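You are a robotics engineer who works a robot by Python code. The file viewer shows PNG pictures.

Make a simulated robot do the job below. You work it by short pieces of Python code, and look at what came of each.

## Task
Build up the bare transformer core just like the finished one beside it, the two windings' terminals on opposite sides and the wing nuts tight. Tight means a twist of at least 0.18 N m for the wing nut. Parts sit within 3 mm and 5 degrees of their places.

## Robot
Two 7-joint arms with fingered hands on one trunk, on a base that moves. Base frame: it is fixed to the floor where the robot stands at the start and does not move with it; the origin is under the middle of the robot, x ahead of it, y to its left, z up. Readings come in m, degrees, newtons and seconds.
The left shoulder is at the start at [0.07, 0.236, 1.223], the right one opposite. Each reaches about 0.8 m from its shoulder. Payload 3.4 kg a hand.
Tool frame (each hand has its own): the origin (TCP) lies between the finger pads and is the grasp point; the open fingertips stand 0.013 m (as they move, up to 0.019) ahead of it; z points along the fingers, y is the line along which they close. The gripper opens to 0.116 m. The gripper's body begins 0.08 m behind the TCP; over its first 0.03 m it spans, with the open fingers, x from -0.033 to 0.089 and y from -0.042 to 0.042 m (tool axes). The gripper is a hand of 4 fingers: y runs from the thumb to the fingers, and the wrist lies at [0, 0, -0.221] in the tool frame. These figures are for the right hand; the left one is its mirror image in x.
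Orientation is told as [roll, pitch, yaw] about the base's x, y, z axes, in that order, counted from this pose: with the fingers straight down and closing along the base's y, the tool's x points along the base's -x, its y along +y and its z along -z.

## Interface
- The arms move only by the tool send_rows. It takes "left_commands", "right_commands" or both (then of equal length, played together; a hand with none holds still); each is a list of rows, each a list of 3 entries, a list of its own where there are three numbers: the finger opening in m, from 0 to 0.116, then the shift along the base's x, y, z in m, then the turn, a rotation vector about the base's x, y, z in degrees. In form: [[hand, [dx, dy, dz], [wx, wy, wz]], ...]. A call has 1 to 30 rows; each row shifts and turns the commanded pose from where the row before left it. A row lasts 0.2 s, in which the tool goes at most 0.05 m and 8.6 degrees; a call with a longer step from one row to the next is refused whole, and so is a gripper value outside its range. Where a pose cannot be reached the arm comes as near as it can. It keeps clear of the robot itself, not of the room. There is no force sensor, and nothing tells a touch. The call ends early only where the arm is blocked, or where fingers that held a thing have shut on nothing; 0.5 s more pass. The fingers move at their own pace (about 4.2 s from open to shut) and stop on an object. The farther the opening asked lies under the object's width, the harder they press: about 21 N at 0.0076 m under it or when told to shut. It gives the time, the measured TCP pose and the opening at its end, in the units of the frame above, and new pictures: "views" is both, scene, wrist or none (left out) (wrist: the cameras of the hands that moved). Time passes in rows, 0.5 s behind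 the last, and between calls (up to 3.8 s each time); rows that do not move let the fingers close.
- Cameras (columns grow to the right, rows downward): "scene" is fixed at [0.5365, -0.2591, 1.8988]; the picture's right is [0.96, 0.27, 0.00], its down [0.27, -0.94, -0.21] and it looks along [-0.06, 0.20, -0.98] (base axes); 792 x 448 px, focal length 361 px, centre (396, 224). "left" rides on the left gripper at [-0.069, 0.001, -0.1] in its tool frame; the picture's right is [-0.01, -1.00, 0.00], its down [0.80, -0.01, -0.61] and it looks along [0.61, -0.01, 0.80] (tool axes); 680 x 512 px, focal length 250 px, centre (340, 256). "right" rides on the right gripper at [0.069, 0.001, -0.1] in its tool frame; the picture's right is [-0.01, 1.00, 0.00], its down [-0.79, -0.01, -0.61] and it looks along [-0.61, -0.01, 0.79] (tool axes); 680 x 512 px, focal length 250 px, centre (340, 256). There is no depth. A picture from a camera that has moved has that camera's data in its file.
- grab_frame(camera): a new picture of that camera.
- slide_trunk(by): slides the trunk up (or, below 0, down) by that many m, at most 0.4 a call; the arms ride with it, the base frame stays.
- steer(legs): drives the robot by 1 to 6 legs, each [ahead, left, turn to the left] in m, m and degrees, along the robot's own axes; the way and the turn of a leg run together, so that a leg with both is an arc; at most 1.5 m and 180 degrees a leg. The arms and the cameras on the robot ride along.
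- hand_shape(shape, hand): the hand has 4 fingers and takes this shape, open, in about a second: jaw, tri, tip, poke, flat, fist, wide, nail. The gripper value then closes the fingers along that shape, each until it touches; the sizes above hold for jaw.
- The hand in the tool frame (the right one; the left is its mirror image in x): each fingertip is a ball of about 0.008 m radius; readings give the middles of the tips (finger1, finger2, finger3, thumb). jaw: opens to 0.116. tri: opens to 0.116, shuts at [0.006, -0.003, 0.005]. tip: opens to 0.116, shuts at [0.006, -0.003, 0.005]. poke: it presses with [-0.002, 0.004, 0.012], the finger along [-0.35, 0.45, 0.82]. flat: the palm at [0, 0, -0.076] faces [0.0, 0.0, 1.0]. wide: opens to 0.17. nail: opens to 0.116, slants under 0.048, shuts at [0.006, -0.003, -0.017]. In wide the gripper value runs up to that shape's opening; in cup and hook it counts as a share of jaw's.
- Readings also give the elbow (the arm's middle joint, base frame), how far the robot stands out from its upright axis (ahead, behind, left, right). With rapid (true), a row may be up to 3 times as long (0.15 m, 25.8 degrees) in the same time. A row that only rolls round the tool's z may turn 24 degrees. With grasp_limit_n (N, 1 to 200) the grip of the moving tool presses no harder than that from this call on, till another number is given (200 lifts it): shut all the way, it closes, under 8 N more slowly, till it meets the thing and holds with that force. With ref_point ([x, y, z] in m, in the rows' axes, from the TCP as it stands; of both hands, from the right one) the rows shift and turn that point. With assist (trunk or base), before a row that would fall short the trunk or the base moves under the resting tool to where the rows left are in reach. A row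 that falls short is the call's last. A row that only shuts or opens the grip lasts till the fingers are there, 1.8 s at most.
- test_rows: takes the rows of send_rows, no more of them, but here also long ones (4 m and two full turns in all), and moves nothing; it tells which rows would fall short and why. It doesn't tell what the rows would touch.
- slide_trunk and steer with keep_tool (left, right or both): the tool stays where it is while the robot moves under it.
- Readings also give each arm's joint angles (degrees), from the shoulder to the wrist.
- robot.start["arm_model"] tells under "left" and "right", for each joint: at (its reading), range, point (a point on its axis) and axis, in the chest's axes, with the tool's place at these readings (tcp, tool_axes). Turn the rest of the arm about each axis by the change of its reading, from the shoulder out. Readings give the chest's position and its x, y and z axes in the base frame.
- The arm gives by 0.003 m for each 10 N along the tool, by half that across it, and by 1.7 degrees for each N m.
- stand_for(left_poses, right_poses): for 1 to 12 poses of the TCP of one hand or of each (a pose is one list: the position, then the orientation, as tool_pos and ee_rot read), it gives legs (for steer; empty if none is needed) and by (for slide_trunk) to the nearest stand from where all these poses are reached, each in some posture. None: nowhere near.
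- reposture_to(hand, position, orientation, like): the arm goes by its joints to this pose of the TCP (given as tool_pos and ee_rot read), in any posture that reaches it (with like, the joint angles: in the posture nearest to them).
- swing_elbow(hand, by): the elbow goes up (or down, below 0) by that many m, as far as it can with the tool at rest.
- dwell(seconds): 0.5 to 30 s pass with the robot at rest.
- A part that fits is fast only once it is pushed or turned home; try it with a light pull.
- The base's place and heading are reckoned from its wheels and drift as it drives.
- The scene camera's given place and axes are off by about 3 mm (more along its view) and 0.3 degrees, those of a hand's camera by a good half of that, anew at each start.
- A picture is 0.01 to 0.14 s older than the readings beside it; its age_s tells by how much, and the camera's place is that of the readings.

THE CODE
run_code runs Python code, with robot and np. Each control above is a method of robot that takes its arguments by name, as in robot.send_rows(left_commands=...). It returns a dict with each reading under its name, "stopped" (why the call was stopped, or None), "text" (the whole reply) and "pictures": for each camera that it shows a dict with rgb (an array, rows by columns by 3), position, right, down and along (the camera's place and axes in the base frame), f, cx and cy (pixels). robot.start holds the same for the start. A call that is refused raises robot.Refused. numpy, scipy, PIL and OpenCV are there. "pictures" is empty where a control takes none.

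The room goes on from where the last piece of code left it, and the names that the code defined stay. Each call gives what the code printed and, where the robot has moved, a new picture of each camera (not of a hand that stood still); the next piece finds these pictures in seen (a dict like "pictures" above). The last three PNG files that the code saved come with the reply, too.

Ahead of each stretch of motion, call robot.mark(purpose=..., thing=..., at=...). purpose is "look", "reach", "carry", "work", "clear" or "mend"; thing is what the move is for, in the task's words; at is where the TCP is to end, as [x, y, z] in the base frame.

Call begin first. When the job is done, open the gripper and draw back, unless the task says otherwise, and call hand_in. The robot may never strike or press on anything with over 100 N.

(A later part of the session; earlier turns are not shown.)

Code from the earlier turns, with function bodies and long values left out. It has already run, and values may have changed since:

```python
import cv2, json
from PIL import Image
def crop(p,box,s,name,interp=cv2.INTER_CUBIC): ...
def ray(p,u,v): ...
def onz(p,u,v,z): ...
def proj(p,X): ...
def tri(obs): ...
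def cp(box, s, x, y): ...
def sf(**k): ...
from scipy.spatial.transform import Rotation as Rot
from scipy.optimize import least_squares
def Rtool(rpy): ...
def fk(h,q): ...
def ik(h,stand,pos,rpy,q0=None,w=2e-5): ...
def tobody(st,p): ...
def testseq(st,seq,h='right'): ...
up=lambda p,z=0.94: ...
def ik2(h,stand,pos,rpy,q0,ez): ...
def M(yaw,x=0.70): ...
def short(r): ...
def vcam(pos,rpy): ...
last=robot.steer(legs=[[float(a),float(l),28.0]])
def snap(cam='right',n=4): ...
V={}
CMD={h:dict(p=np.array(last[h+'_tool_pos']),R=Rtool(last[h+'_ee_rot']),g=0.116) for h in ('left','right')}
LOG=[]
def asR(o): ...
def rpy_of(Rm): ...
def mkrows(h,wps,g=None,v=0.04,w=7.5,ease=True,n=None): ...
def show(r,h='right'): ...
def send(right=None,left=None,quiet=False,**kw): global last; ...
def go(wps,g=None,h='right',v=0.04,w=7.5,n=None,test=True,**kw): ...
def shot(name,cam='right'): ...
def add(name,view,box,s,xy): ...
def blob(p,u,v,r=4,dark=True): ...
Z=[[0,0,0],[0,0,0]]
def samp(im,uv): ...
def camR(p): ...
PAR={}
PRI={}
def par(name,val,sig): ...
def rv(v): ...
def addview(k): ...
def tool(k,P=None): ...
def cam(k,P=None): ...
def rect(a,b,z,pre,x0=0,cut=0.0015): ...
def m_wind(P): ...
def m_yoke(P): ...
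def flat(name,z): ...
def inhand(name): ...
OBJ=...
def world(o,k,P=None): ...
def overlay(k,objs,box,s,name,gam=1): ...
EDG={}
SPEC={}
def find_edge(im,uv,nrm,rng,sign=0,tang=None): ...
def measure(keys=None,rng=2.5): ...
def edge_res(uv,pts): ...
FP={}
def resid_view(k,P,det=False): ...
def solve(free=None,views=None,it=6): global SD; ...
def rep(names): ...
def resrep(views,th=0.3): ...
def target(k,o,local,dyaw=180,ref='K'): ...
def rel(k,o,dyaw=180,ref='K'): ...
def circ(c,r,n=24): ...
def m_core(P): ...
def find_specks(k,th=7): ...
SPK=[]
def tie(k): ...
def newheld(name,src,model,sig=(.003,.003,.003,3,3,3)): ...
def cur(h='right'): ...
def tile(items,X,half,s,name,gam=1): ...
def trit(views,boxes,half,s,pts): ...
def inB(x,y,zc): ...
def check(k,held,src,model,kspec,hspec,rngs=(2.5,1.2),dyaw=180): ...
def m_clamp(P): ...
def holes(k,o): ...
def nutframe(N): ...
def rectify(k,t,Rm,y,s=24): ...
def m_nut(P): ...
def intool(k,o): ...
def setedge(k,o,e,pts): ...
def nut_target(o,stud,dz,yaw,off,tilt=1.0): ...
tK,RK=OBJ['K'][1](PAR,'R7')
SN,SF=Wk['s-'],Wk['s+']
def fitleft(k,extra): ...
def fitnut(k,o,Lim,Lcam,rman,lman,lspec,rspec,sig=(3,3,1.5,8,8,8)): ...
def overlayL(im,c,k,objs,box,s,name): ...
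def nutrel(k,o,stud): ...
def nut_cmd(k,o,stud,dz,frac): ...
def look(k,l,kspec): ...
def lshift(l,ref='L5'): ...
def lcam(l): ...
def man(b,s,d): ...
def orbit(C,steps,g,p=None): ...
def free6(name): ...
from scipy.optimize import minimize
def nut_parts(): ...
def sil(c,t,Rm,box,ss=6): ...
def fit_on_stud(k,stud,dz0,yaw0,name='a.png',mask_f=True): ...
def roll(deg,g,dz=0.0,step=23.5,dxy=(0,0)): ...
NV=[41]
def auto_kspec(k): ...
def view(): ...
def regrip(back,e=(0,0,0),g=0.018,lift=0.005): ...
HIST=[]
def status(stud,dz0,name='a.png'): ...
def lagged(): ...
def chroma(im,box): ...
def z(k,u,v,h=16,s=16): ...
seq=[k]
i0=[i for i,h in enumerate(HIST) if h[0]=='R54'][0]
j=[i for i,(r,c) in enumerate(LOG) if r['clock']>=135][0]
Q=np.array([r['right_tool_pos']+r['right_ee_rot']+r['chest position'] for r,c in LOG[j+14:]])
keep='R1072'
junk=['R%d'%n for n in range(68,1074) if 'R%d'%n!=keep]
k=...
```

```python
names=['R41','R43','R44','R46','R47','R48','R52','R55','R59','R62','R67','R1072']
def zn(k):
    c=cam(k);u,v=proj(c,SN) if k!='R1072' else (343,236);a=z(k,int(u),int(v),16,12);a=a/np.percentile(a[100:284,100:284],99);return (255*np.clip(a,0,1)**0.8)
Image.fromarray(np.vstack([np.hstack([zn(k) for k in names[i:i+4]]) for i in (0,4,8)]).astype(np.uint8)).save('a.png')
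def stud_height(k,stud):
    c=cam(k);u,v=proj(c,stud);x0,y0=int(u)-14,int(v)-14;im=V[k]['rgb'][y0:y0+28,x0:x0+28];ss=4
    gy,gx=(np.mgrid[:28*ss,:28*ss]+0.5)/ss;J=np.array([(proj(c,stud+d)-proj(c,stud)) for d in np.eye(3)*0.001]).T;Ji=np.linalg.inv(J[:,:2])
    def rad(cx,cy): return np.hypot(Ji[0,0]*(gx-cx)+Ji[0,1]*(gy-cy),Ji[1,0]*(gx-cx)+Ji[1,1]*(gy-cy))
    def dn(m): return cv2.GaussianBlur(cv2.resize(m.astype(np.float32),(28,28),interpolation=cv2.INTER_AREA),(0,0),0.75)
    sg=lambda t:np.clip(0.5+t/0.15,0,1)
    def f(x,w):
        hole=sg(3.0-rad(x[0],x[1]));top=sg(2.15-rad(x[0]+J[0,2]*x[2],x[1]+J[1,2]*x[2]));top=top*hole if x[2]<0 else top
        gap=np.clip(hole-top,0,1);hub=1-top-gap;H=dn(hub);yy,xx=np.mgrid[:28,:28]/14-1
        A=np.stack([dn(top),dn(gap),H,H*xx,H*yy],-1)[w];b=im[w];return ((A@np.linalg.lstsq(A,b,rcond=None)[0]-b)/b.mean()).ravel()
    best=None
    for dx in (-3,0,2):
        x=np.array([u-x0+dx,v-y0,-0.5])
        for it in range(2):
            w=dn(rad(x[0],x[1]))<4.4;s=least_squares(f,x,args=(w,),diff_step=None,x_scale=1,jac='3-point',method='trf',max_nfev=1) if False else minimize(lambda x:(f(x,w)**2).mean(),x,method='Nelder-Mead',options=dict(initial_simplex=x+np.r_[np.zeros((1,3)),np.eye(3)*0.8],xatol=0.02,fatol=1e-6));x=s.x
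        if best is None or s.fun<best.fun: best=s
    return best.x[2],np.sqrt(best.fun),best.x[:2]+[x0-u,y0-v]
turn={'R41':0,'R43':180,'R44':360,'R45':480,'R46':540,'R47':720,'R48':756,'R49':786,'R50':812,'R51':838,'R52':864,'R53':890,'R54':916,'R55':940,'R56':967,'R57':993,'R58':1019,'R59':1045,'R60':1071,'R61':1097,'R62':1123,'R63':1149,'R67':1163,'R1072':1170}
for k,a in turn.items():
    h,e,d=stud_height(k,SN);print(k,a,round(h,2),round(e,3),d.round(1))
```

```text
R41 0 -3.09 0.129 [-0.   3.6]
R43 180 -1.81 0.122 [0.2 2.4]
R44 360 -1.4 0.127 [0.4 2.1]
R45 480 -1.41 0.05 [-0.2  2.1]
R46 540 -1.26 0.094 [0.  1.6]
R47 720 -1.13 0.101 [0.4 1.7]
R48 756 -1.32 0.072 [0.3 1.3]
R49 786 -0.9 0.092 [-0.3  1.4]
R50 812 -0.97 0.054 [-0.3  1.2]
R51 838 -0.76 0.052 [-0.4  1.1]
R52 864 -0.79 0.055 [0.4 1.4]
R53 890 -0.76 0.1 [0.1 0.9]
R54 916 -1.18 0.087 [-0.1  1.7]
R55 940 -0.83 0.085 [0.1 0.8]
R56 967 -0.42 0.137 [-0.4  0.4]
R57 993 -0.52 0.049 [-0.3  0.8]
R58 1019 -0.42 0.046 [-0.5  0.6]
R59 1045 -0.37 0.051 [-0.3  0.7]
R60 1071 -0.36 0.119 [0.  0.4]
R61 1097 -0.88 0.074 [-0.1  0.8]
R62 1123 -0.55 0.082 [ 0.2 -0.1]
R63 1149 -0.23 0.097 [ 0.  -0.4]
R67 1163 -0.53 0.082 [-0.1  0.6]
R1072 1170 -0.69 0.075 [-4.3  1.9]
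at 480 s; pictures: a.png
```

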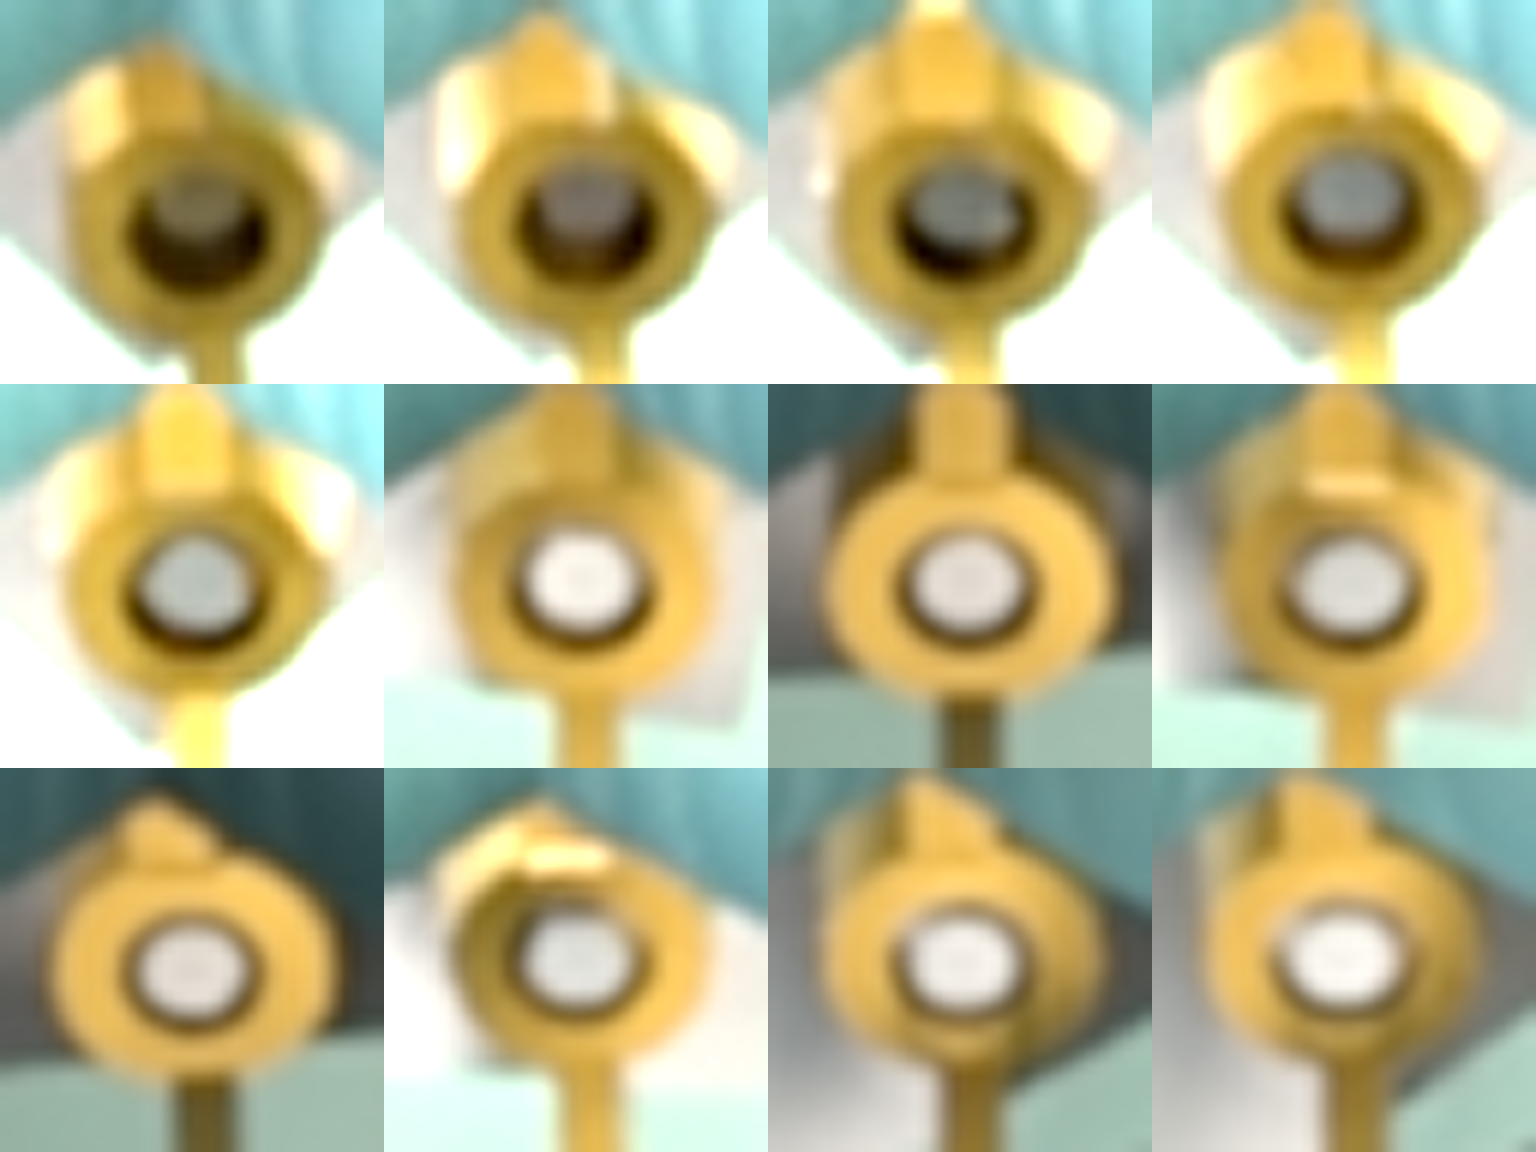

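```python
K_old=PAR['K'].copy();par('K',K_old+[0.0007,0.0016,0],[.01,.01,5])
def setK():
    global tK,RK,SN,SF
    tK,RK=OBJ['K'][1](PAR,'R7');W=world('K','R7');SN,SF=W['s-'],W['s+']
SPEC[('R1072','K')]=[('p-y',0.03,.85),('p-x',0.03,.9)]
for r_ in (3,1.2):
    measure(['R1072'],rng=r_);solve(['vR1072','K'],['R1072'])
rep(['vR1072','K']);setK();print(PAR['K']-K_old,SN)
t,Rt=V['R1072']['T'];CMD['right']=dict(p=t.copy(),R=Rt.copy(),g=0.0);print(cur())
send0=send
def send(right=None,left=None,quiet=False,**kw):
    r=send0(right,left,quiet,**kw)
    if 'out of reach' in r['text'] or r['stopped']: print(r['text']);raise RuntimeError('row fell short or stopped')
    return r
robot.mark(purpose='mend',thing='first wing nut',at=[float(SN[0]),float(SN[1]),0.893])
e=SN-tool('R1072')[0];lev=Rot.from_matrix(Rtool([0,0,cur()[5]+4])@CMD['right']['R'].T).as_rotvec(degrees=True)
rows=[[0.02]+Z,[0.02,[e[0],e[1],0.008],lev.tolist()]]+roll(177.5,0.02)
t=robot.test_rows(right_commands=rows)['text'];print(t[:300]);assert t.startswith('every')
send(right=rows)
NV[0]=1100
def viewK():
    NV[0]+=1;k='R%d'%NV[0];shot(k);addview(k);tie(k);SPEC[(k,'K')]=auto_kspec(k)
    new=[n for n in FP if k in FP[n] and len(FP[n])<=3];par('K',PAR['K'].copy(),[.002,.002,2])
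    for r_ in (3,1.2):
        measure([k],rng=r_);solve(['v'+k,'K'],[k],it=5)
    setK();return k
k=viewK();rep(['v'+k,'K']);resrep([k]);fit_on_stud(k,SN,-0.008,-46,'a.png');print('stud-tcp',(SN-tool(k)[0])*1000,rpy_of(tool(k)[1]),last['right_elbow']);overlay(k,['K'],(200,0,600,330),3,'b.png')
```

```text
vR1072 [-0.001   0.0003 -0.0001 -0.0219  0.1109 -0.0145] +- [0.0002 0.0001 0.0001 0.0455 0.0443 0.0261]
K [ 0.6395  0.2469 82.7142] +- [0.0002 0.0002 0.2007]
[ 0.0011  0.002  -0.1742] [0.6319 0.1874 0.877 ]
[  0.6348   0.1877   0.885   -0.8417  -0.1571 131.8313]
right hand would fall short: row 2, 3, 4, 5, 6, 7, 8, 9, 10 (row 2: the arm would meet the robot's body; short by 0.006 m and 3.0 degrees; another posture of the arm reaches the last pose; with assist the robot looks for a place from which the rows are in reach)
right fingertips at the last pose, as
Traceback (most recent call last):
  File "code65", line 19, in <module>
    t=robot.test_rows(right_commands=rows)['text'];print(t[:300]);assert t.startswith('every')
                                                                         ~~~~~~~~~~~~^^^^^^^^^
AssertionError
at 480 s; pictures: scene
```

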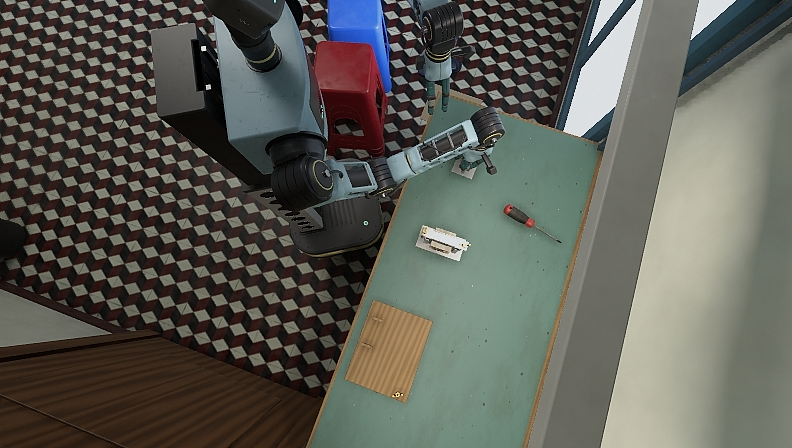

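```python
for name,rows in {'up':[[0.02]+Z,[0.02,[0,0,0.008],[0,0,0]]],'roll':[[0.02]+Z]+roll(180,0.02),'roll4':[[0.02]+Z]+roll(4,0.02),'out':[[0.02]+Z,[0.02,[0.002,-0.002,0.008],[0,0,0]]]+roll(180,0.02),'uproll':[[0.02]+Z,[0.02,[0,0,0.008],[0,0,12]]]+roll(168,0.02)}.items():
    print(name,robot.test_rows(right_commands=rows)['text'][:200])
```

```text
up right hand would fall short: row 2 (row 2: the arm would meet the robot's body; short by 0.005 m and 0.0 degrees; another posture of the arm reaches the last pose; with assist the robot looks for a pl
roll right hand would fall short: row 5, 6, 7, 8, 9 (row 5: the arm would meet the robot's body; short by 0.0 m and 12.0 degrees; another posture of the arm reaches the last pose; with assist the robot loo
roll4 every row is in reach
right fingertips at the last pose, as now bent (base frame): [[0.645, 0.173, 0.88], [0.615, 0.196, 0.878], [0.624, 0.206, 0.88], [0.651, 0.179, 0.88]]
out right hand would fall short: row 2, 3, 4, 5, 6, 7, 8, 9, 10 (row 2: the arm would meet the robot's body; short by 0.005 m and 0.0 degrees; another posture of the arm reaches the last pose; with assist
uproll right hand would fall short: row 2, 3, 4, 5, 6, 7, 8, 9, 10 (row 2: the arm would meet the robot's body; short by 0.005 m and 8.0 degrees; another posture of the arm reaches the last pose; with assist
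at 480 s; pictures: scene
```

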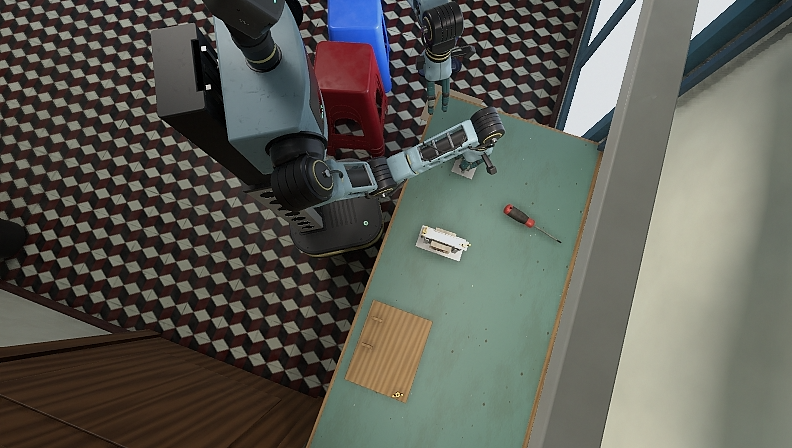

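```python
send(right=[[0.02]+Z])
last=robot.slide_trunk(by=0.025);print(last['stopped'],last['right_tool_pos'],last['right_ee_rot'],last['right_joint angles'],last['chest position'])
NV[0]=1100
def viewK():
    NV[0]+=1;k='R%d'%NV[0];shot(k);addview(k);tie(k);SPEC[(k,'K')]=auto_kspec(k)
    par('K',PAR['K'].copy(),[.001,.001,1])
    for r_ in (3,1.2):
        measure([k],rng=r_);solve(['v'+k,'K'],[k],it=5)
    setK();return k
k=viewK();rep(['v'+k,'K']);resrep([k]);fit_on_stud(k,SN,-0.008,134,'a.png')
t,Rt=V[k]['T'];CMD['right']=dict(p=t.copy(),R=Rt.copy(),g=0.02);print(cur())
e=SN+[0,0,0.0165]-tool(k)[0];print(e);lev=Rot.from_matrix(Rtool([0,0,cur()[5]+4])@CMD['right']['R'].T).as_rotvec(degrees=True)
rowsA=[[0.02,e.tolist(),lev.tolist()]]+roll(178,0.02)
print(robot.test_rows(right_commands=rowsA)['text'][:300])
```

```text
t 480.7 stopped None pos [0.6352, 0.1912, 0.8807] rot [-1.0, -0.2, 132.0] open 0.018 err mm [ 0.4  3.5 -4.3]
   q [26.1, -12.1, -5.3, 88.9, -9.1, -115.1, 172.3] tips [[0.0192, 0.0119, 0.0009], [-0.0188, 0.014, 0.003], [-0.0194, -0.0102, 0.0015], [0.0189, -0.0095, 0.0024]] chest z 1.2233
None [0.6352, 0.1906, 0.9065] [-0.9, -0.2, 132.0] [26.2, -12.3, -5.1, 88.8, -9.3, -115.0, 172.0] [0.1281, 0.0785, 1.2486]
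vR1101 [ 0.0001  0.0002 -0.0001  0.0288 -0.0161  0.053 ] +- [0.0002 0.0001 0.0001 0.0482 0.0463 0.0267]
K [ 0.6392  0.2469 82.8195] +- [0.0002 0.0002 0.2086]
R1101 []
R1101 nut depth mm -8.98 yaw 134.5 side -0.00 cost 31 | hand yaw 132.00, nut-hand 2.5 deg, nut in hand mm [ -0.6   5.1 -37.8]
[  0.6346   0.1905   0.906   -0.8267  -0.1451 131.951 ]
[-0.003  -0.0034 -0.0124]
every row is in reach
right fingertips at the last pose, as now bent (base frame): [[0.63, 0.211, 0.89], [0.657, 0.184, 0.889], [0.633, 0.161, 0.89], [0.608, 0.188, 0.89]]
at 482 s; pictures: scene, right, left, a.png
```

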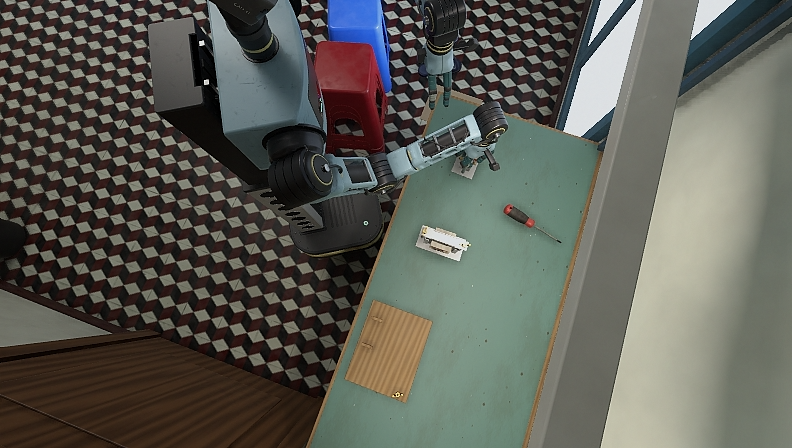

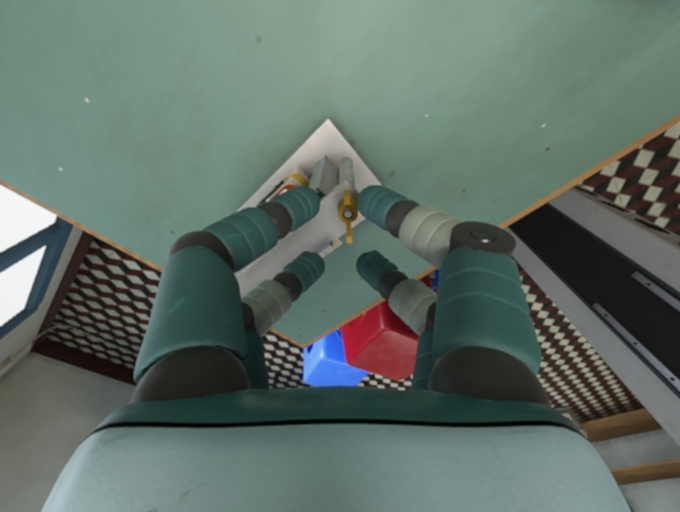

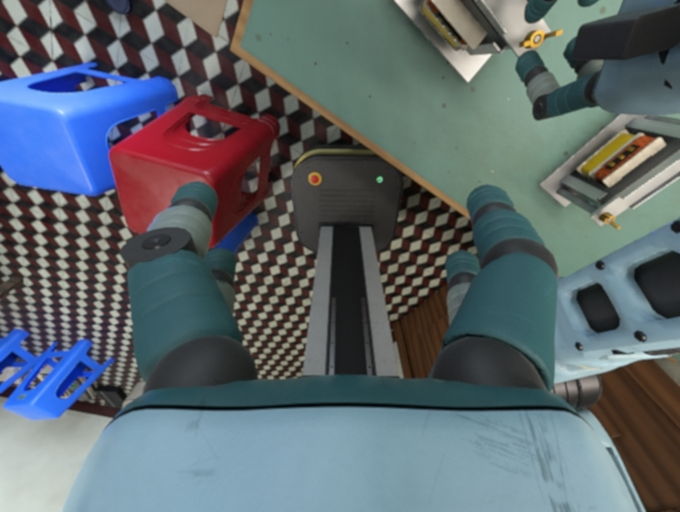

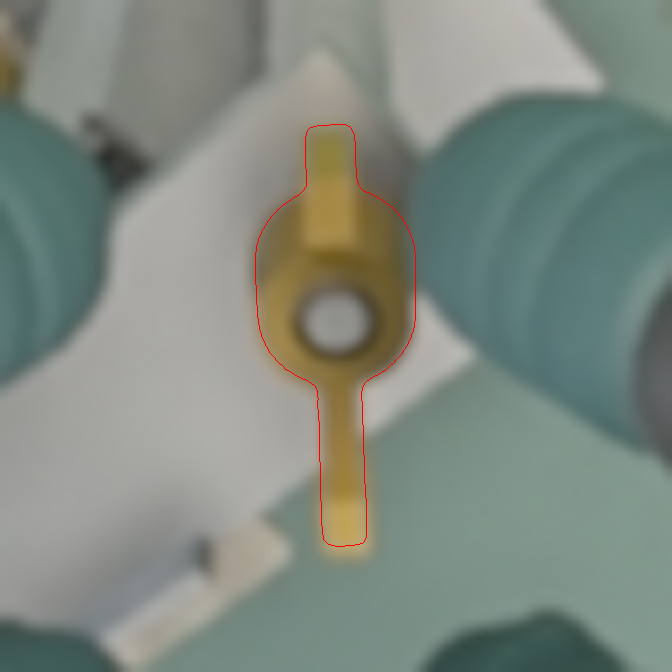

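```python
send(right=rowsA)
k=viewK();rep(['v'+k,'K']);resrep([k]);x=fit_on_stud(k,SN,-0.008,-46,'a.png');print('stud-tcp',(SN-tool(k)[0])*1000,rpy_of(tool(k)[1]),last['right_elbow'])
```

```text
t 484.3 stopped None pos [0.6325, 0.1877, 0.894] rot [0.1, 0.1, -46.0] open 0.0195 err mm [0.9 0.6 0.3]
   q [37.7, 19.3, -39.3, 88.0, 37.9, -106.1, 21.8] tips [[0.0187, 0.0178, 0.0052], [-0.0188, 0.0181, 0.0036], [-0.0188, -0.0173, 0.0043], [0.0187, -0.0183, 0.0047]] chest z 1.2488
vR1102 [ 0.0003 -0.0003 -0.0003 -0.0563  0.0156 -0.1122] +- [0.0001 0.0001 0.0001 0.0443 0.0349 0.0223]
K [ 0.639   0.2468 83.3099] +- [0.0002 0.0002 0.1881]
R1102 [('sp56:', [-0.4, 0.3]), ('sp57:', [-0.6, 0.8])]
R1102 nut depth mm -8.07 yaw -45.7 side -0.18 cost 31 | hand yaw -46.17, nut-hand 0.4 deg, nut in hand mm [ -0.6  -0.1 -24.4]
stud-tcp [ -0.415    0.5212 -16.2834] [  0.0395   0.0778 -46.1727] [0.4919, -0.0813, 1.0536]
at 484 s; pictures: scene, right, a.png
```

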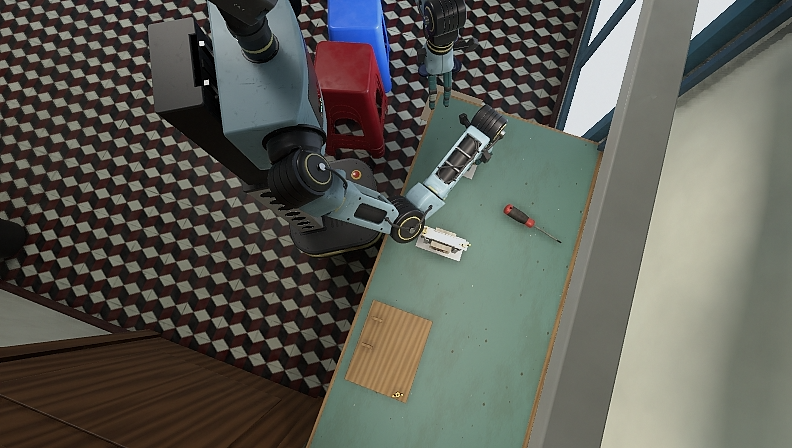

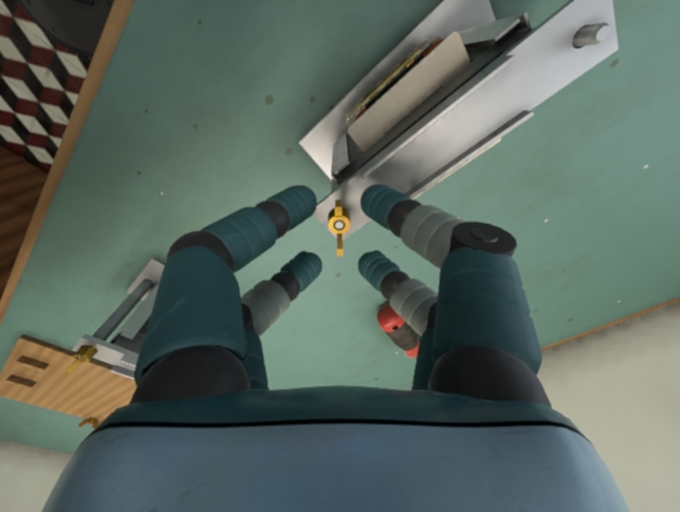

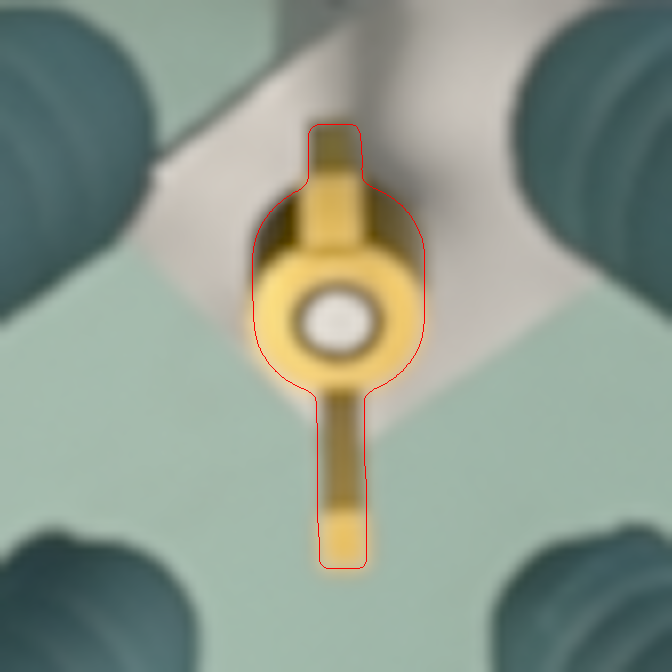

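```python
robot.mark(purpose='work',thing='first wing nut',at=[float(SN[0]),float(SN[1]),0.886])
def view():
    NV[0]+=1;k='R%d'%NV[0];shot(k);addview(k);tie(k);solve(['v'+k],[k],it=6);return k
e=SN+[0,0,0.0092]-tool(k)[0]
send(right=[[0.008,e.tolist(),[0,0,0.4]],[0.0]+Z]+roll(-20,0.0,step=10),grasp_limit_n=15)
k,x=status(SN,-0.008,'a.png');seq=[k]
for i in range(5):
    if lagged() or HIST[-1][3]>0.3: break
    send(right=roll(-20,0.0,step=10),quiet=True);k,x=status(SN,-0.008,'a.png');seq.append(k)
show(last)
Image.fromarray((255*(np.hstack([z(q,340,232,56,4) for q in seq[-3:]])/255)**0.7).astype(np.uint8)).save('b.png')
```

```text
t 486.2 stopped None pos [0.6311, 0.1867, 0.887] rot [-0.3, 0.4, -65.6] open 0.0 err mm [-0.1 -1.   0.4]
   q [35.1, 16.7, -35.7, 87.3, 33.7, -106.8, 38.5] tips [[0.0187, 0.0065, 0.0041], [-0.0197, 0.0077, 0.0041], [-0.0186, -0.0061, 0.0031], [0.0189, -0.0049, 0.0043]] chest z 1.2488
R1103 nut depth mm -6.61 yaw -67.2 side 0.05 cost 37 | hand yaw -65.66, nut-hand -1.6 deg, nut in hand mm [ -0.2   0.9 -15.6]
   view corr [ 0.0005 -0.0008 -0.0004 -0.0608 -0.0141 -0.0278] yaw-cmd -0.01 stud-tcp [ 0.5  0.6 -9. ] elbow [0.4794, -0.0723, 1.0453]
R1104 nut depth mm -7.88 yaw -85.3 side -0.67 cost 45 | hand yaw -86.06, nut-hand 0.7 deg, nut in hand mm [ -0.2   0.2 -16.9]
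   view corr [-0.0001  0.0001 -0.0005 -0.0276  0.0628  0.034 ] yaw-cmd -0.41 stud-tcp [ 0.8  0.4 -9. ] elbow [0.4681, -0.0645, 1.0356]
R1105 nut depth mm -7.86 yaw -107.2 side -0.25 cost 30 | hand yaw -106.02, nut-hand -1.2 deg, nut in hand mm [ -0.2   0.5 -17. ]
   view corr [ 0.     -0.0001 -0.0003  0.0301  0.0222 -0.0228] yaw-cmd -0.37 stud-tcp [ 0.7 -0.  -9.1] elbow [0.4583, -0.055, 1.0286]
R1106 nut depth mm -9.12 yaw -125.3 side -0.20 cost 29 | hand yaw -125.74, nut-hand 0.4 deg, nut in hand mm [ -0.5   0.3 -17.6]
   view corr [-0.0002  0.0002  0.0004 -0.0283  0.0314  0.027 ] yaw-cmd -0.09 stud-tcp [ 0.6  0.2 -8.5] elbow [0.447, -0.0458, 1.0207]
R1107 nut depth mm -8.81 yaw -145.7 side -0.11 cost 25 | hand yaw -145.57, nut-hand -0.2 deg, nut in hand mm [ -0.3   0.5 -17.7]
   view corr [-0.0003  0.0002  0.0001 -0.0049  0.0186  0.0375] yaw-cmd 0.08 stud-tcp [ 0.6 -0.2 -8.9] elbow [0.4374, -0.0368, 1.0186]
R1108 nut depth mm -8.52 yaw -162.8 side 0.05 cost 18 | hand yaw -165.94, nut-hand 3.2 deg, nut in hand mm [  0.    0.1 -17.3]
   view corr [-0.0003  0.      0.0001  0.0064  0.0542 -0.0256] yaw-cmd -0.29 stud-tcp [ 0.  -0.  -8.7] elbow [0.4269, -0.0222, 1.0202]
t 491.2 stopped None pos [0.6316, 0.1868, 0.8858] rot [0.0, 0.2, -165.9] open 0.0 err mm [ 0.4 -0.9 -0.8]
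   q [26.9, 0.1, -16.9, 87.2, 8.2, -112.7, 122.3] tips [[0.0182, 0.0054, 0.003], [-0.019, 0.0062, 0.0037], [-0.0188, -0.005, 0.0027], [0.02, -0.0049, 0.0037]] chest z 1.2489
at 491 s; pictures: scene, right, a.png, b.png
```

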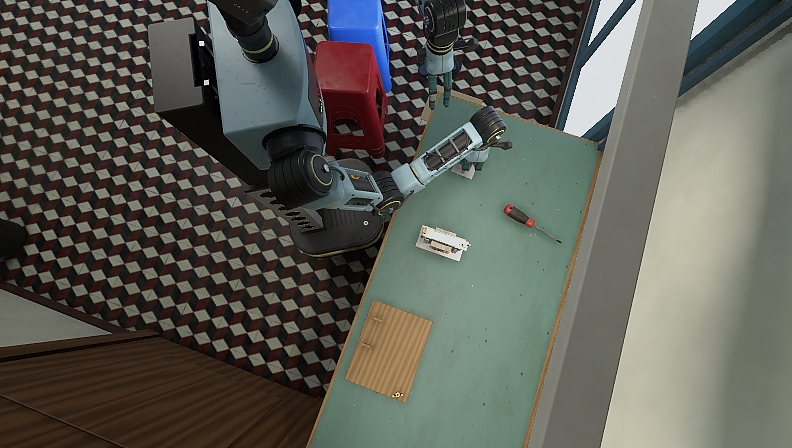

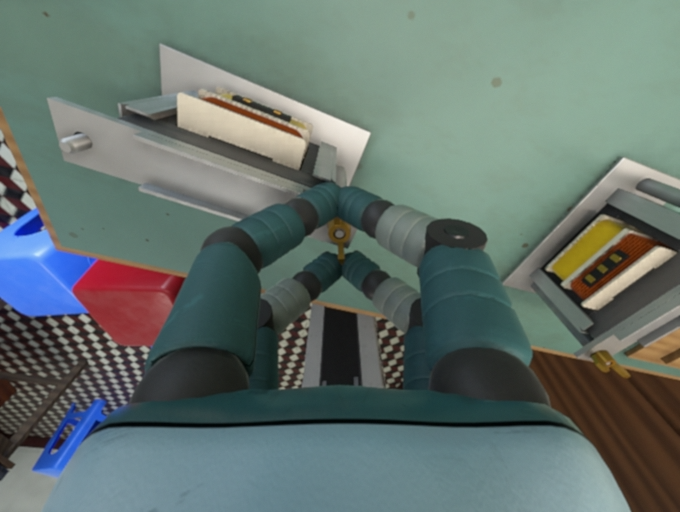

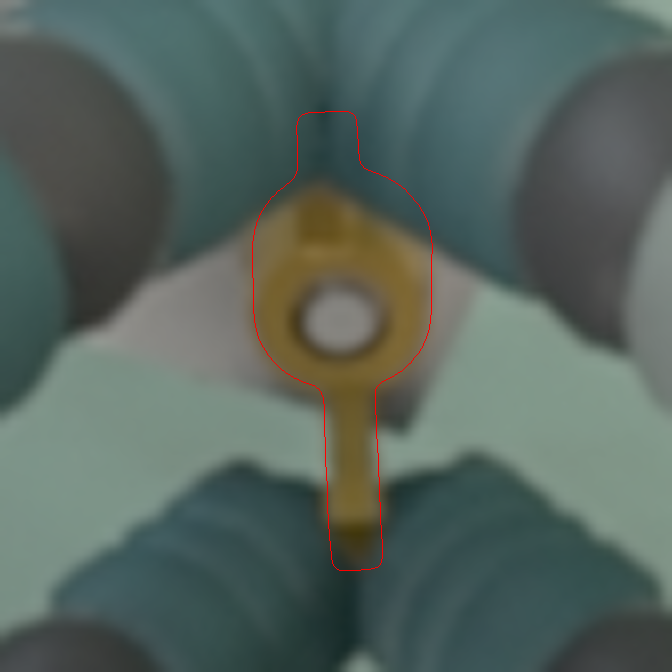

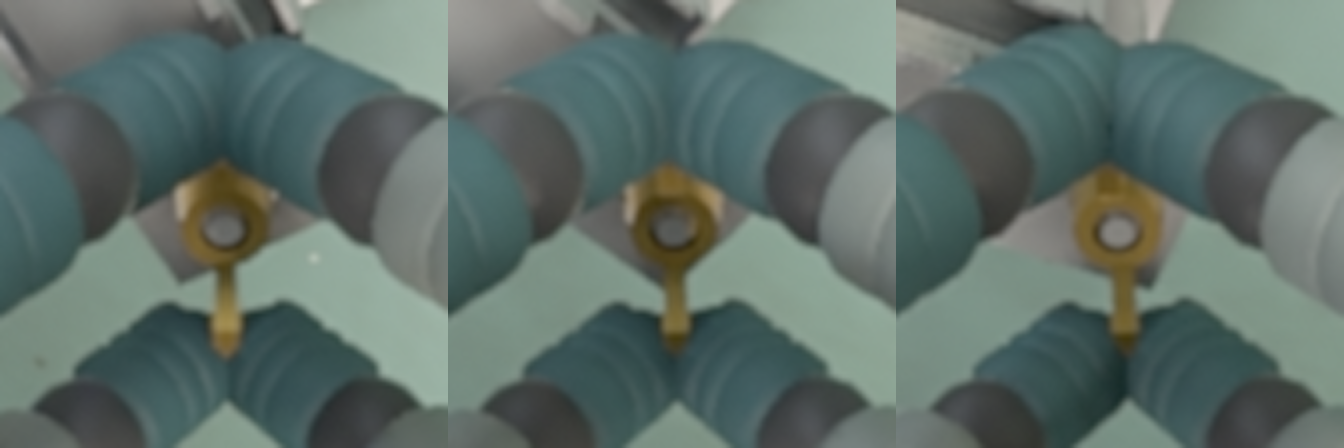

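```python
for i in range(2):
    rows=roll(-8,0.0,step=4);assert robot.test_rows(right_commands=rows)['text'].startswith('every')
    send(right=rows);k,x=status(SN,-0.008,'a.png');seq.append(k)
    if (x[1]-HIST[-1][2]+90)%180-90>9: break
Image.fromarray((255*(np.hstack([z(q,340,232,64,4) for q in seq[-3:]])/255)**0.7).astype(np.uint8)).save('b.png')
```

```text
t 492.2 stopped None pos [0.6315, 0.187, 0.8867] rot [0.0, 0.2, -173.6] open 0.0 err mm [ 0.3 -0.7  0.1]
   q [26.4, -1.4, -15.3, 87.6, 5.8, -113.1, 128.4] tips [[0.0182, 0.0054, 0.003], [-0.0195, 0.0085, 0.0047], [-0.019, -0.0024, 0.0011], [0.0208, -0.0049, 0.004]] chest z 1.248
R1109 nut depth mm -9.86 yaw -165.7 side 0.45 cost 19 | hand yaw -173.65, nut-hand 7.9 deg, nut in hand mm [ -0.9   0.3 -19.8]
   view corr [-0.0004 -0.0001  0.0002  0.0006  0.0405 -0.0347] yaw-cmd -0.00 stud-tcp [  1.    0.2 -10. ] elbow [0.4221, -0.0148, 1.0153]
t 493.2 stopped None pos [0.6318, 0.1879, 0.8882] rot [0.1, 0.3, 178.6] open 0.0 err mm [0.6 0.2 1.6]
   q [26.1, -3.2, -13.7, 87.5, 3.3, -113.3, 134.6] tips [[0.0182, 0.0054, 0.003], [-0.0188, 0.0092, 0.0036], [-0.0188, -0.0004, 0.0026], [0.0208, -0.0049, 0.004]] chest z 1.2484
R1110 nut depth mm -9.84 yaw 193.5 side 0.34 cost 25 | hand yaw 178.46, nut-hand 15.1 deg, nut in hand mm [ -0.9   0.9 -20.6]
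   view corr [-0.0005 -0.0003  0.     -0.0371  0.0516 -0.0454] yaw-cmd 0.11 stud-tcp [  1.   -0.6 -10.7] elbow [0.4184, -0.0111, 1.0141]
at 493 s; pictures: scene, right, a.png, b.png
```

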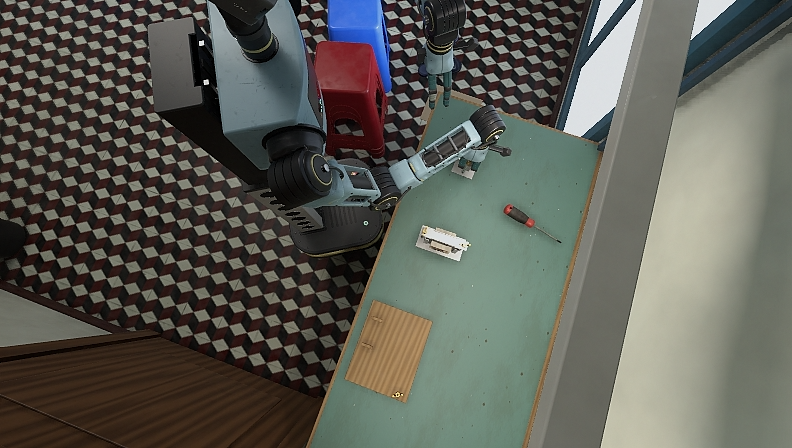

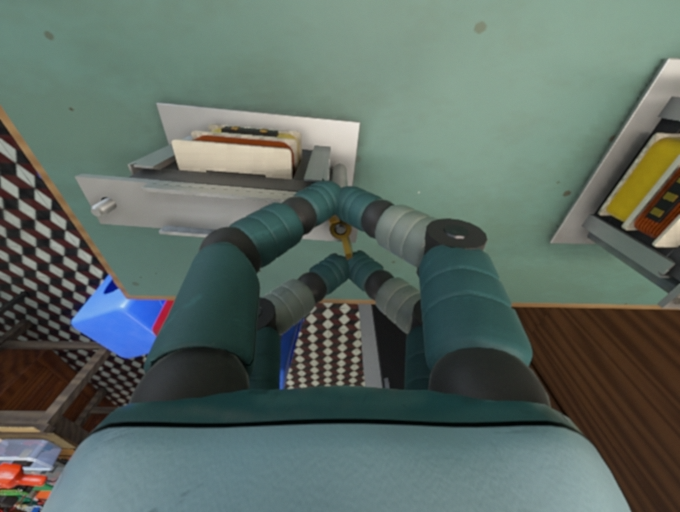

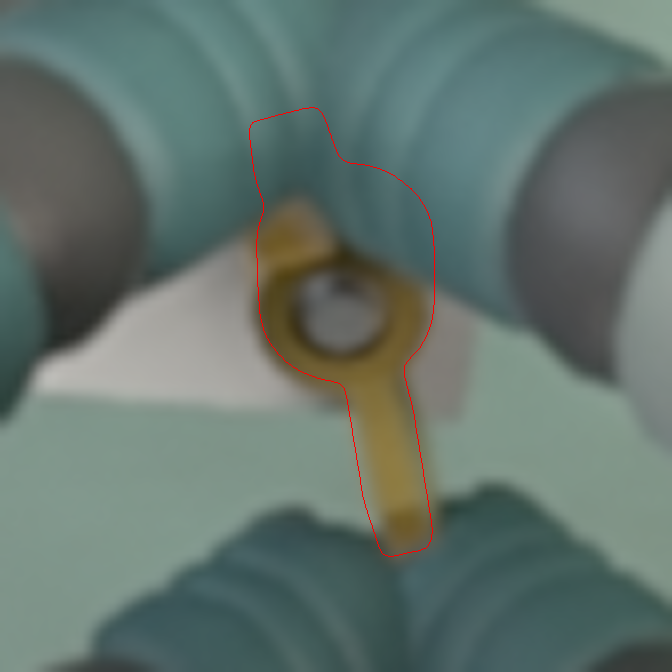

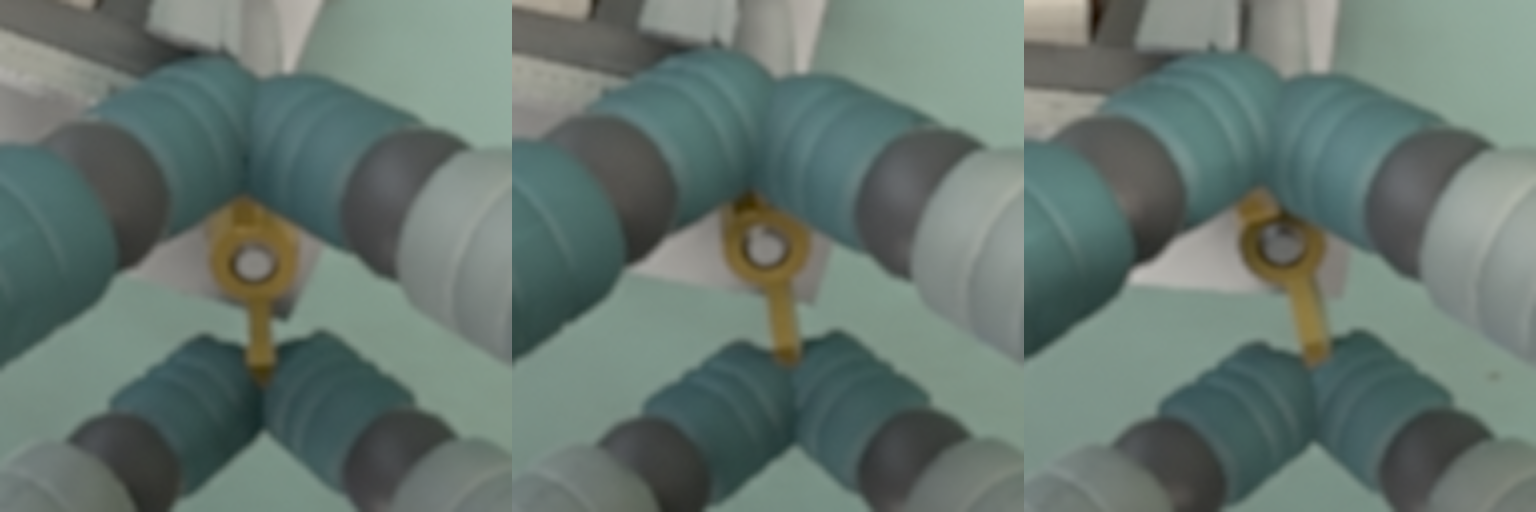

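```python
def dpose(k1,k2):
    """hand motion between two near pictures from dense alignment of the far background"""
    c=cam(k1);g1=V[k1]['rgb'].mean(2).astype(np.float32);g2=V[k2]['rgb'].mean(2).astype(np.float32);g2*=g1[:170].mean()/g2[:170].mean()
    m=np.zeros(g1.shape,np.uint8);m[8:165,8:-8]=1;m[165:330,8:120]=1;m[165:330,560:-8]=1
    a=g1.clip(0,255).round().astype(np.uint8);b=g2.clip(0,255).round().astype(np.uint8)
    p0=cv2.goodFeaturesToTrack(a,150,0.002,8,mask=m);p1,st,er=cv2.calcOpticalFlowPyrLK(a,b,p0,None,winSize=(15,15),maxLevel=2,criteria=(3,50,1e-4));p0=p0[st[:,0]>0,0]+.5;p1=p1[st[:,0]>0,0]+.5
    X=np.array([onz(c,u,v,PAR['zt'][0]+0.002) for u,v in p0]);col=np.array([np.median(V[k1]['rgb'][int(v)-7:int(v)+8,int(u)-7:int(u)+8].reshape(-1,3),0) for u,v in p0])
    ok=(col[:,1]-col[:,0]>10)&(np.linalg.norm(X-c['position'],axis=1)<0.5)&np.array([V[k1]['rgb'][int(v)-7:int(v)+8,int(u)-7:int(u)+8].mean(2).std()<16 for u,v in p0]);X,p1=X[ok],p1[ok];t,Rt=tool(k1)
    s=least_squares(lambda x:np.r_[(proj(cam((t+x[:3]/1000,rv(x[3:])@Rt)),X)-p1).ravel()/0.1,x[:3]/2,x[3:]/0.5],np.zeros(6),loss='soft_l1')
    print(k1,'->',k2,'shift mm, turn deg',s.x.round(2),'+-',np.sqrt(np.diag(np.linalg.inv(s.jac.T@s.jac))).round(2),'n',len(X));return s.x
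k0=k
send(right=[[0.016]+Z]);k,x=status(SN,-0.008,'a.png');dpose(k0,k)
print(rpy_of(tool(k)[1])-rpy_of(tool(k0)[1]),(tool(k)[0]-tool(k0)[0])*1000)
for a_,b_ in (('R29','R30'),('R23','R24'),('R18','R19'),('R38','R39')): dpose(a_,b_)
```

```text
t 494.3 stopped None pos [0.6324, 0.1872, 0.8861] rot [0.3, 0.1, 178.2] open 0.0165 err mm [ 1.2 -0.5 -0.5]
   q [25.9, -3.2, -13.7, 87.4, 3.3, -113.1, 134.7] tips [[0.0198, 0.0162, 0.0046], [-0.0187, 0.017, 0.0048], [-0.0195, -0.0146, 0.0054], [0.0183, -0.017, 0.005]] chest z 1.2483
R1111 nut depth mm -8.84 yaw 199.6 side -0.67 cost 50 | hand yaw 178.29, nut-hand 21.3 deg, nut in hand mm [ -0.7  -0.5 -18.1]
   view corr [-0.0004 -0.0002  0.0003  0.0138  0.028   0.0494] yaw-cmd -0.06 stud-tcp [ 0.8 -0.3 -9.3] elbow [0.4141, -0.012, 1.0157]
R1110 -> R1111 shift mm, turn deg [-2.69  0.87 -2.04 -0.52 -1.61 -0.08] +- [0.51 0.46 0.1  0.12 0.28 0.02] n 4
[ 0.1007 -0.079  -0.1689] [ 0.2081 -0.2874 -1.4144]
R29 -> R30 shift mm, turn deg [ 0.01  0.19 -0.41 -0.01  0.05 -0.01] +- [0.13 0.08 0.08 0.05 0.04 0.01] n 13
R23 -> R24 shift mm, turn deg [-0.21  0.3   0.2   0.05 -0.04  0.01] +- [0.12 0.06 0.08 0.04 0.04 0.01] n 12
R18 -> R19 shift mm, turn deg [-0.29 -0.67 -2.17  0.07 -0.18  0.02] +- [0.42 0.09 0.38 0.14 0.18 0.02] n 8
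R38 -> R39 shift mm, turn deg [ 0.9   1.93  0.72  0.01 -0.02  0.26] +- [0.06 0.12 0.07 0.06 0.02 0.01] n 10
at 494 s; pictures: scene, right, a.png
```

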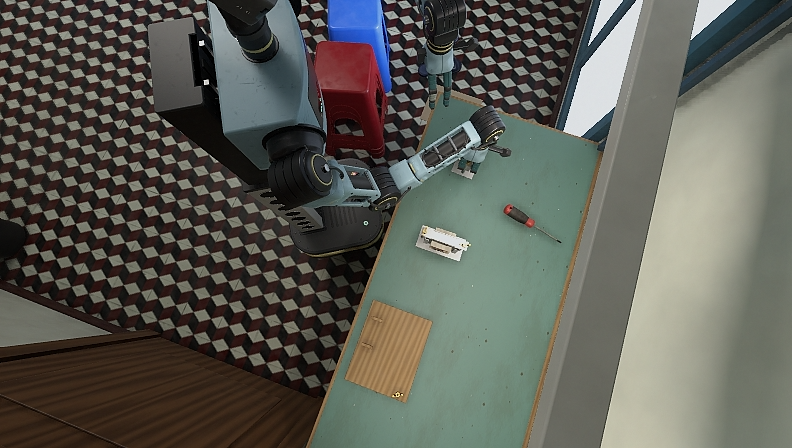

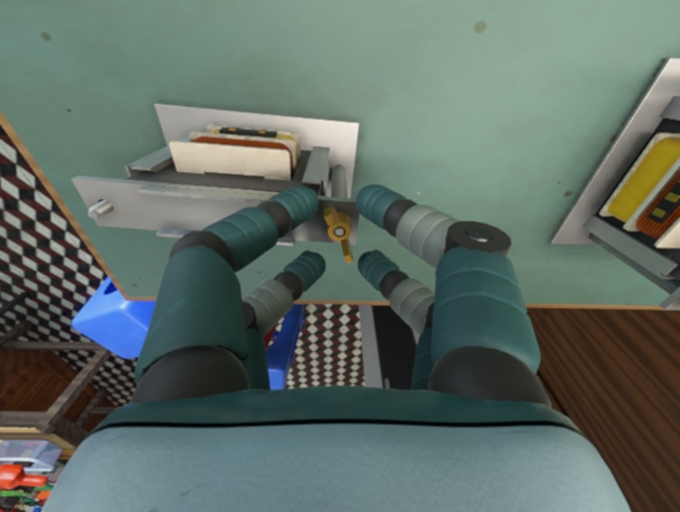

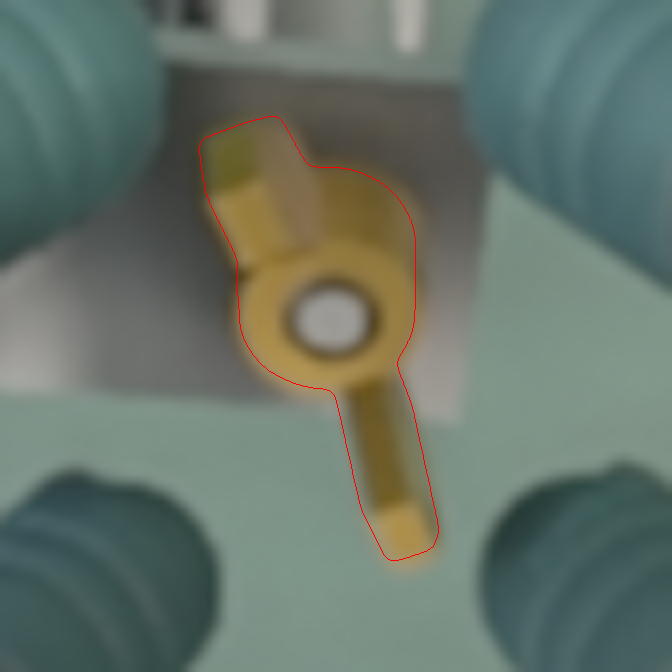

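```python
rows=[[0.02,[0,0,0.008],[0,0,4]],[0.02,[0,0,0.012],[0,0,20]]]+roll(157.6,0.02)
t=robot.test_rows(right_commands=rows)['text'];print(t[:200]);assert t.startswith('every')
send(right=rows)
last=robot.hand_shape(shape='tip',hand='right');show(last);print(last['text'][:300]);CMD['right']['g']=0.116
k=viewK();rep(['v'+k,'K']);x=fit_on_stud(k,SN,-0.008,19,'a.png');print('stud-tcp',(SN-tool(k)[0])*1000,rpy_of(tool(k)[1]),last['right_elbow'])
```

```text
every row is in reach
right fingertips at the last pose, as now bent (base frame): [[0.613, 0.203, 0.901], [0.651, 0.204, 0.901], [0.65, 0.172, 0.901], [0.613, 0.17, 0.902]]
Traceback (most recent call last):
  File "code72", line 4, in <module>
    send(right=rows)
    ~~~~^^^^^^^^^^^^
  File "code65", line 13, in send
    r=send0(right,left,quiet,**kw)
  File "code12", line 34, in send
    last=robot.send_rows(**{h+'_commands':x[i:i+30] for h,x in d.items()},**kw)
Refused: row 2 steps farther than a row can; nothing moved
at 494 s; pictures: scene
```

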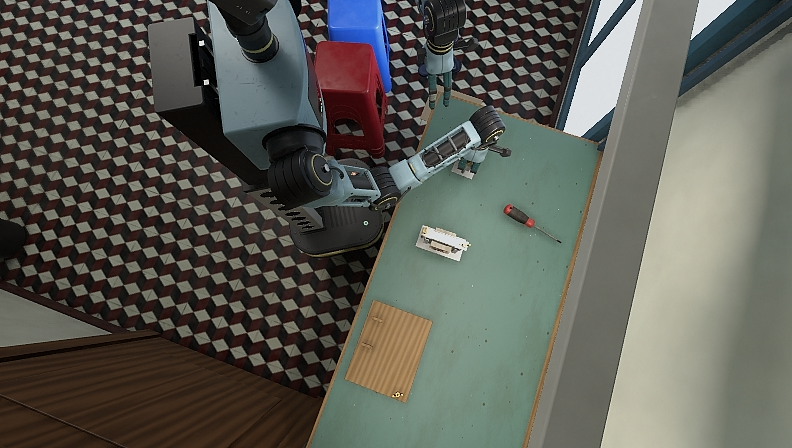

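```python
rows=[[0.02,[0,0,0.008],[0,0,6]],[0.02,[0,0,0.010],[0,0,8.3]]]+roll(167.3,0.02,step=23.95)
t=robot.test_rows(right_commands=rows)['text'];assert t.startswith('every'),t
send(right=rows)
last=robot.hand_shape(shape='tip',hand='right');show(last);print(last['text'][:100]);CMD['right']['g']=0.116
k=viewK();rep(['v'+k,'K']);x=fit_on_stud(k,SN,-0.008,19,'a.png');print('stud-tcp',(SN-tool(k)[0])*1000,rpy_of(tool(k)[1]),last['right_elbow'])
```

```text
t 496.7 stopped None pos [0.6317, 0.1877, 0.9056] rot [-0.5, 0.3, -0.2] open 0.0193 err mm [0.5 0.  1. ]
   q [44.7, 24.8, -48.7, 88.7, 48.2, -103.4, -18.1] tips [[0.0191, 0.0181, 0.0056], [-0.0188, 0.0177, 0.005], [-0.0193, -0.0177, 0.0051], [0.0189, -0.0183, 0.0042]] chest z 1.248
t 497.6 stopped None pos [0.6317, 0.1875, 0.9052] rot [-0.4, 0.3, -0.4] open 0.1159 err mm [ 0.5 -0.2  0.6]
   q [44.7, 24.8, -48.6, 88.6, 48.1, -103.3, -18.1] tips [[0.0187, 0.0643, 0.0052], [-0.0188, 0.0638, 0.0047], [-0.0192, -0.0634, 0.0067], [0.0194, -0.0647, 0.0052]] chest z 1.248
clock: 497.6
left_tool_pos: [0.4755, 0.2943, 1.0631]
left_ee_rot: [0.1, 0.0, 28.0]
left_opening: 0.1
vR1112 [ 0.0005  0.0001 -0.0002 -0.0249 -0.0346  0.0272] +- [0.0001 0.0001 0.0001 0.0378 0.0425 0.0286]
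K [ 0.6389  0.2471 83.0284] +- [0.0002 0.0002 0.1848]
R1112 nut depth mm -8.35 yaw 18.2 side -0.45 cost 65 | hand yaw -0.37, nut-hand 18.5 deg, nut in hand mm [ -0.1   0.2 -35.4]
stud-tcp [ -0.2448   0.4343 -27.0402] [-0.4034  0.2963 -0.3742] [0.5148, -0.0914, 1.0766]
at 498 s; pictures: scene, right, a.png
```

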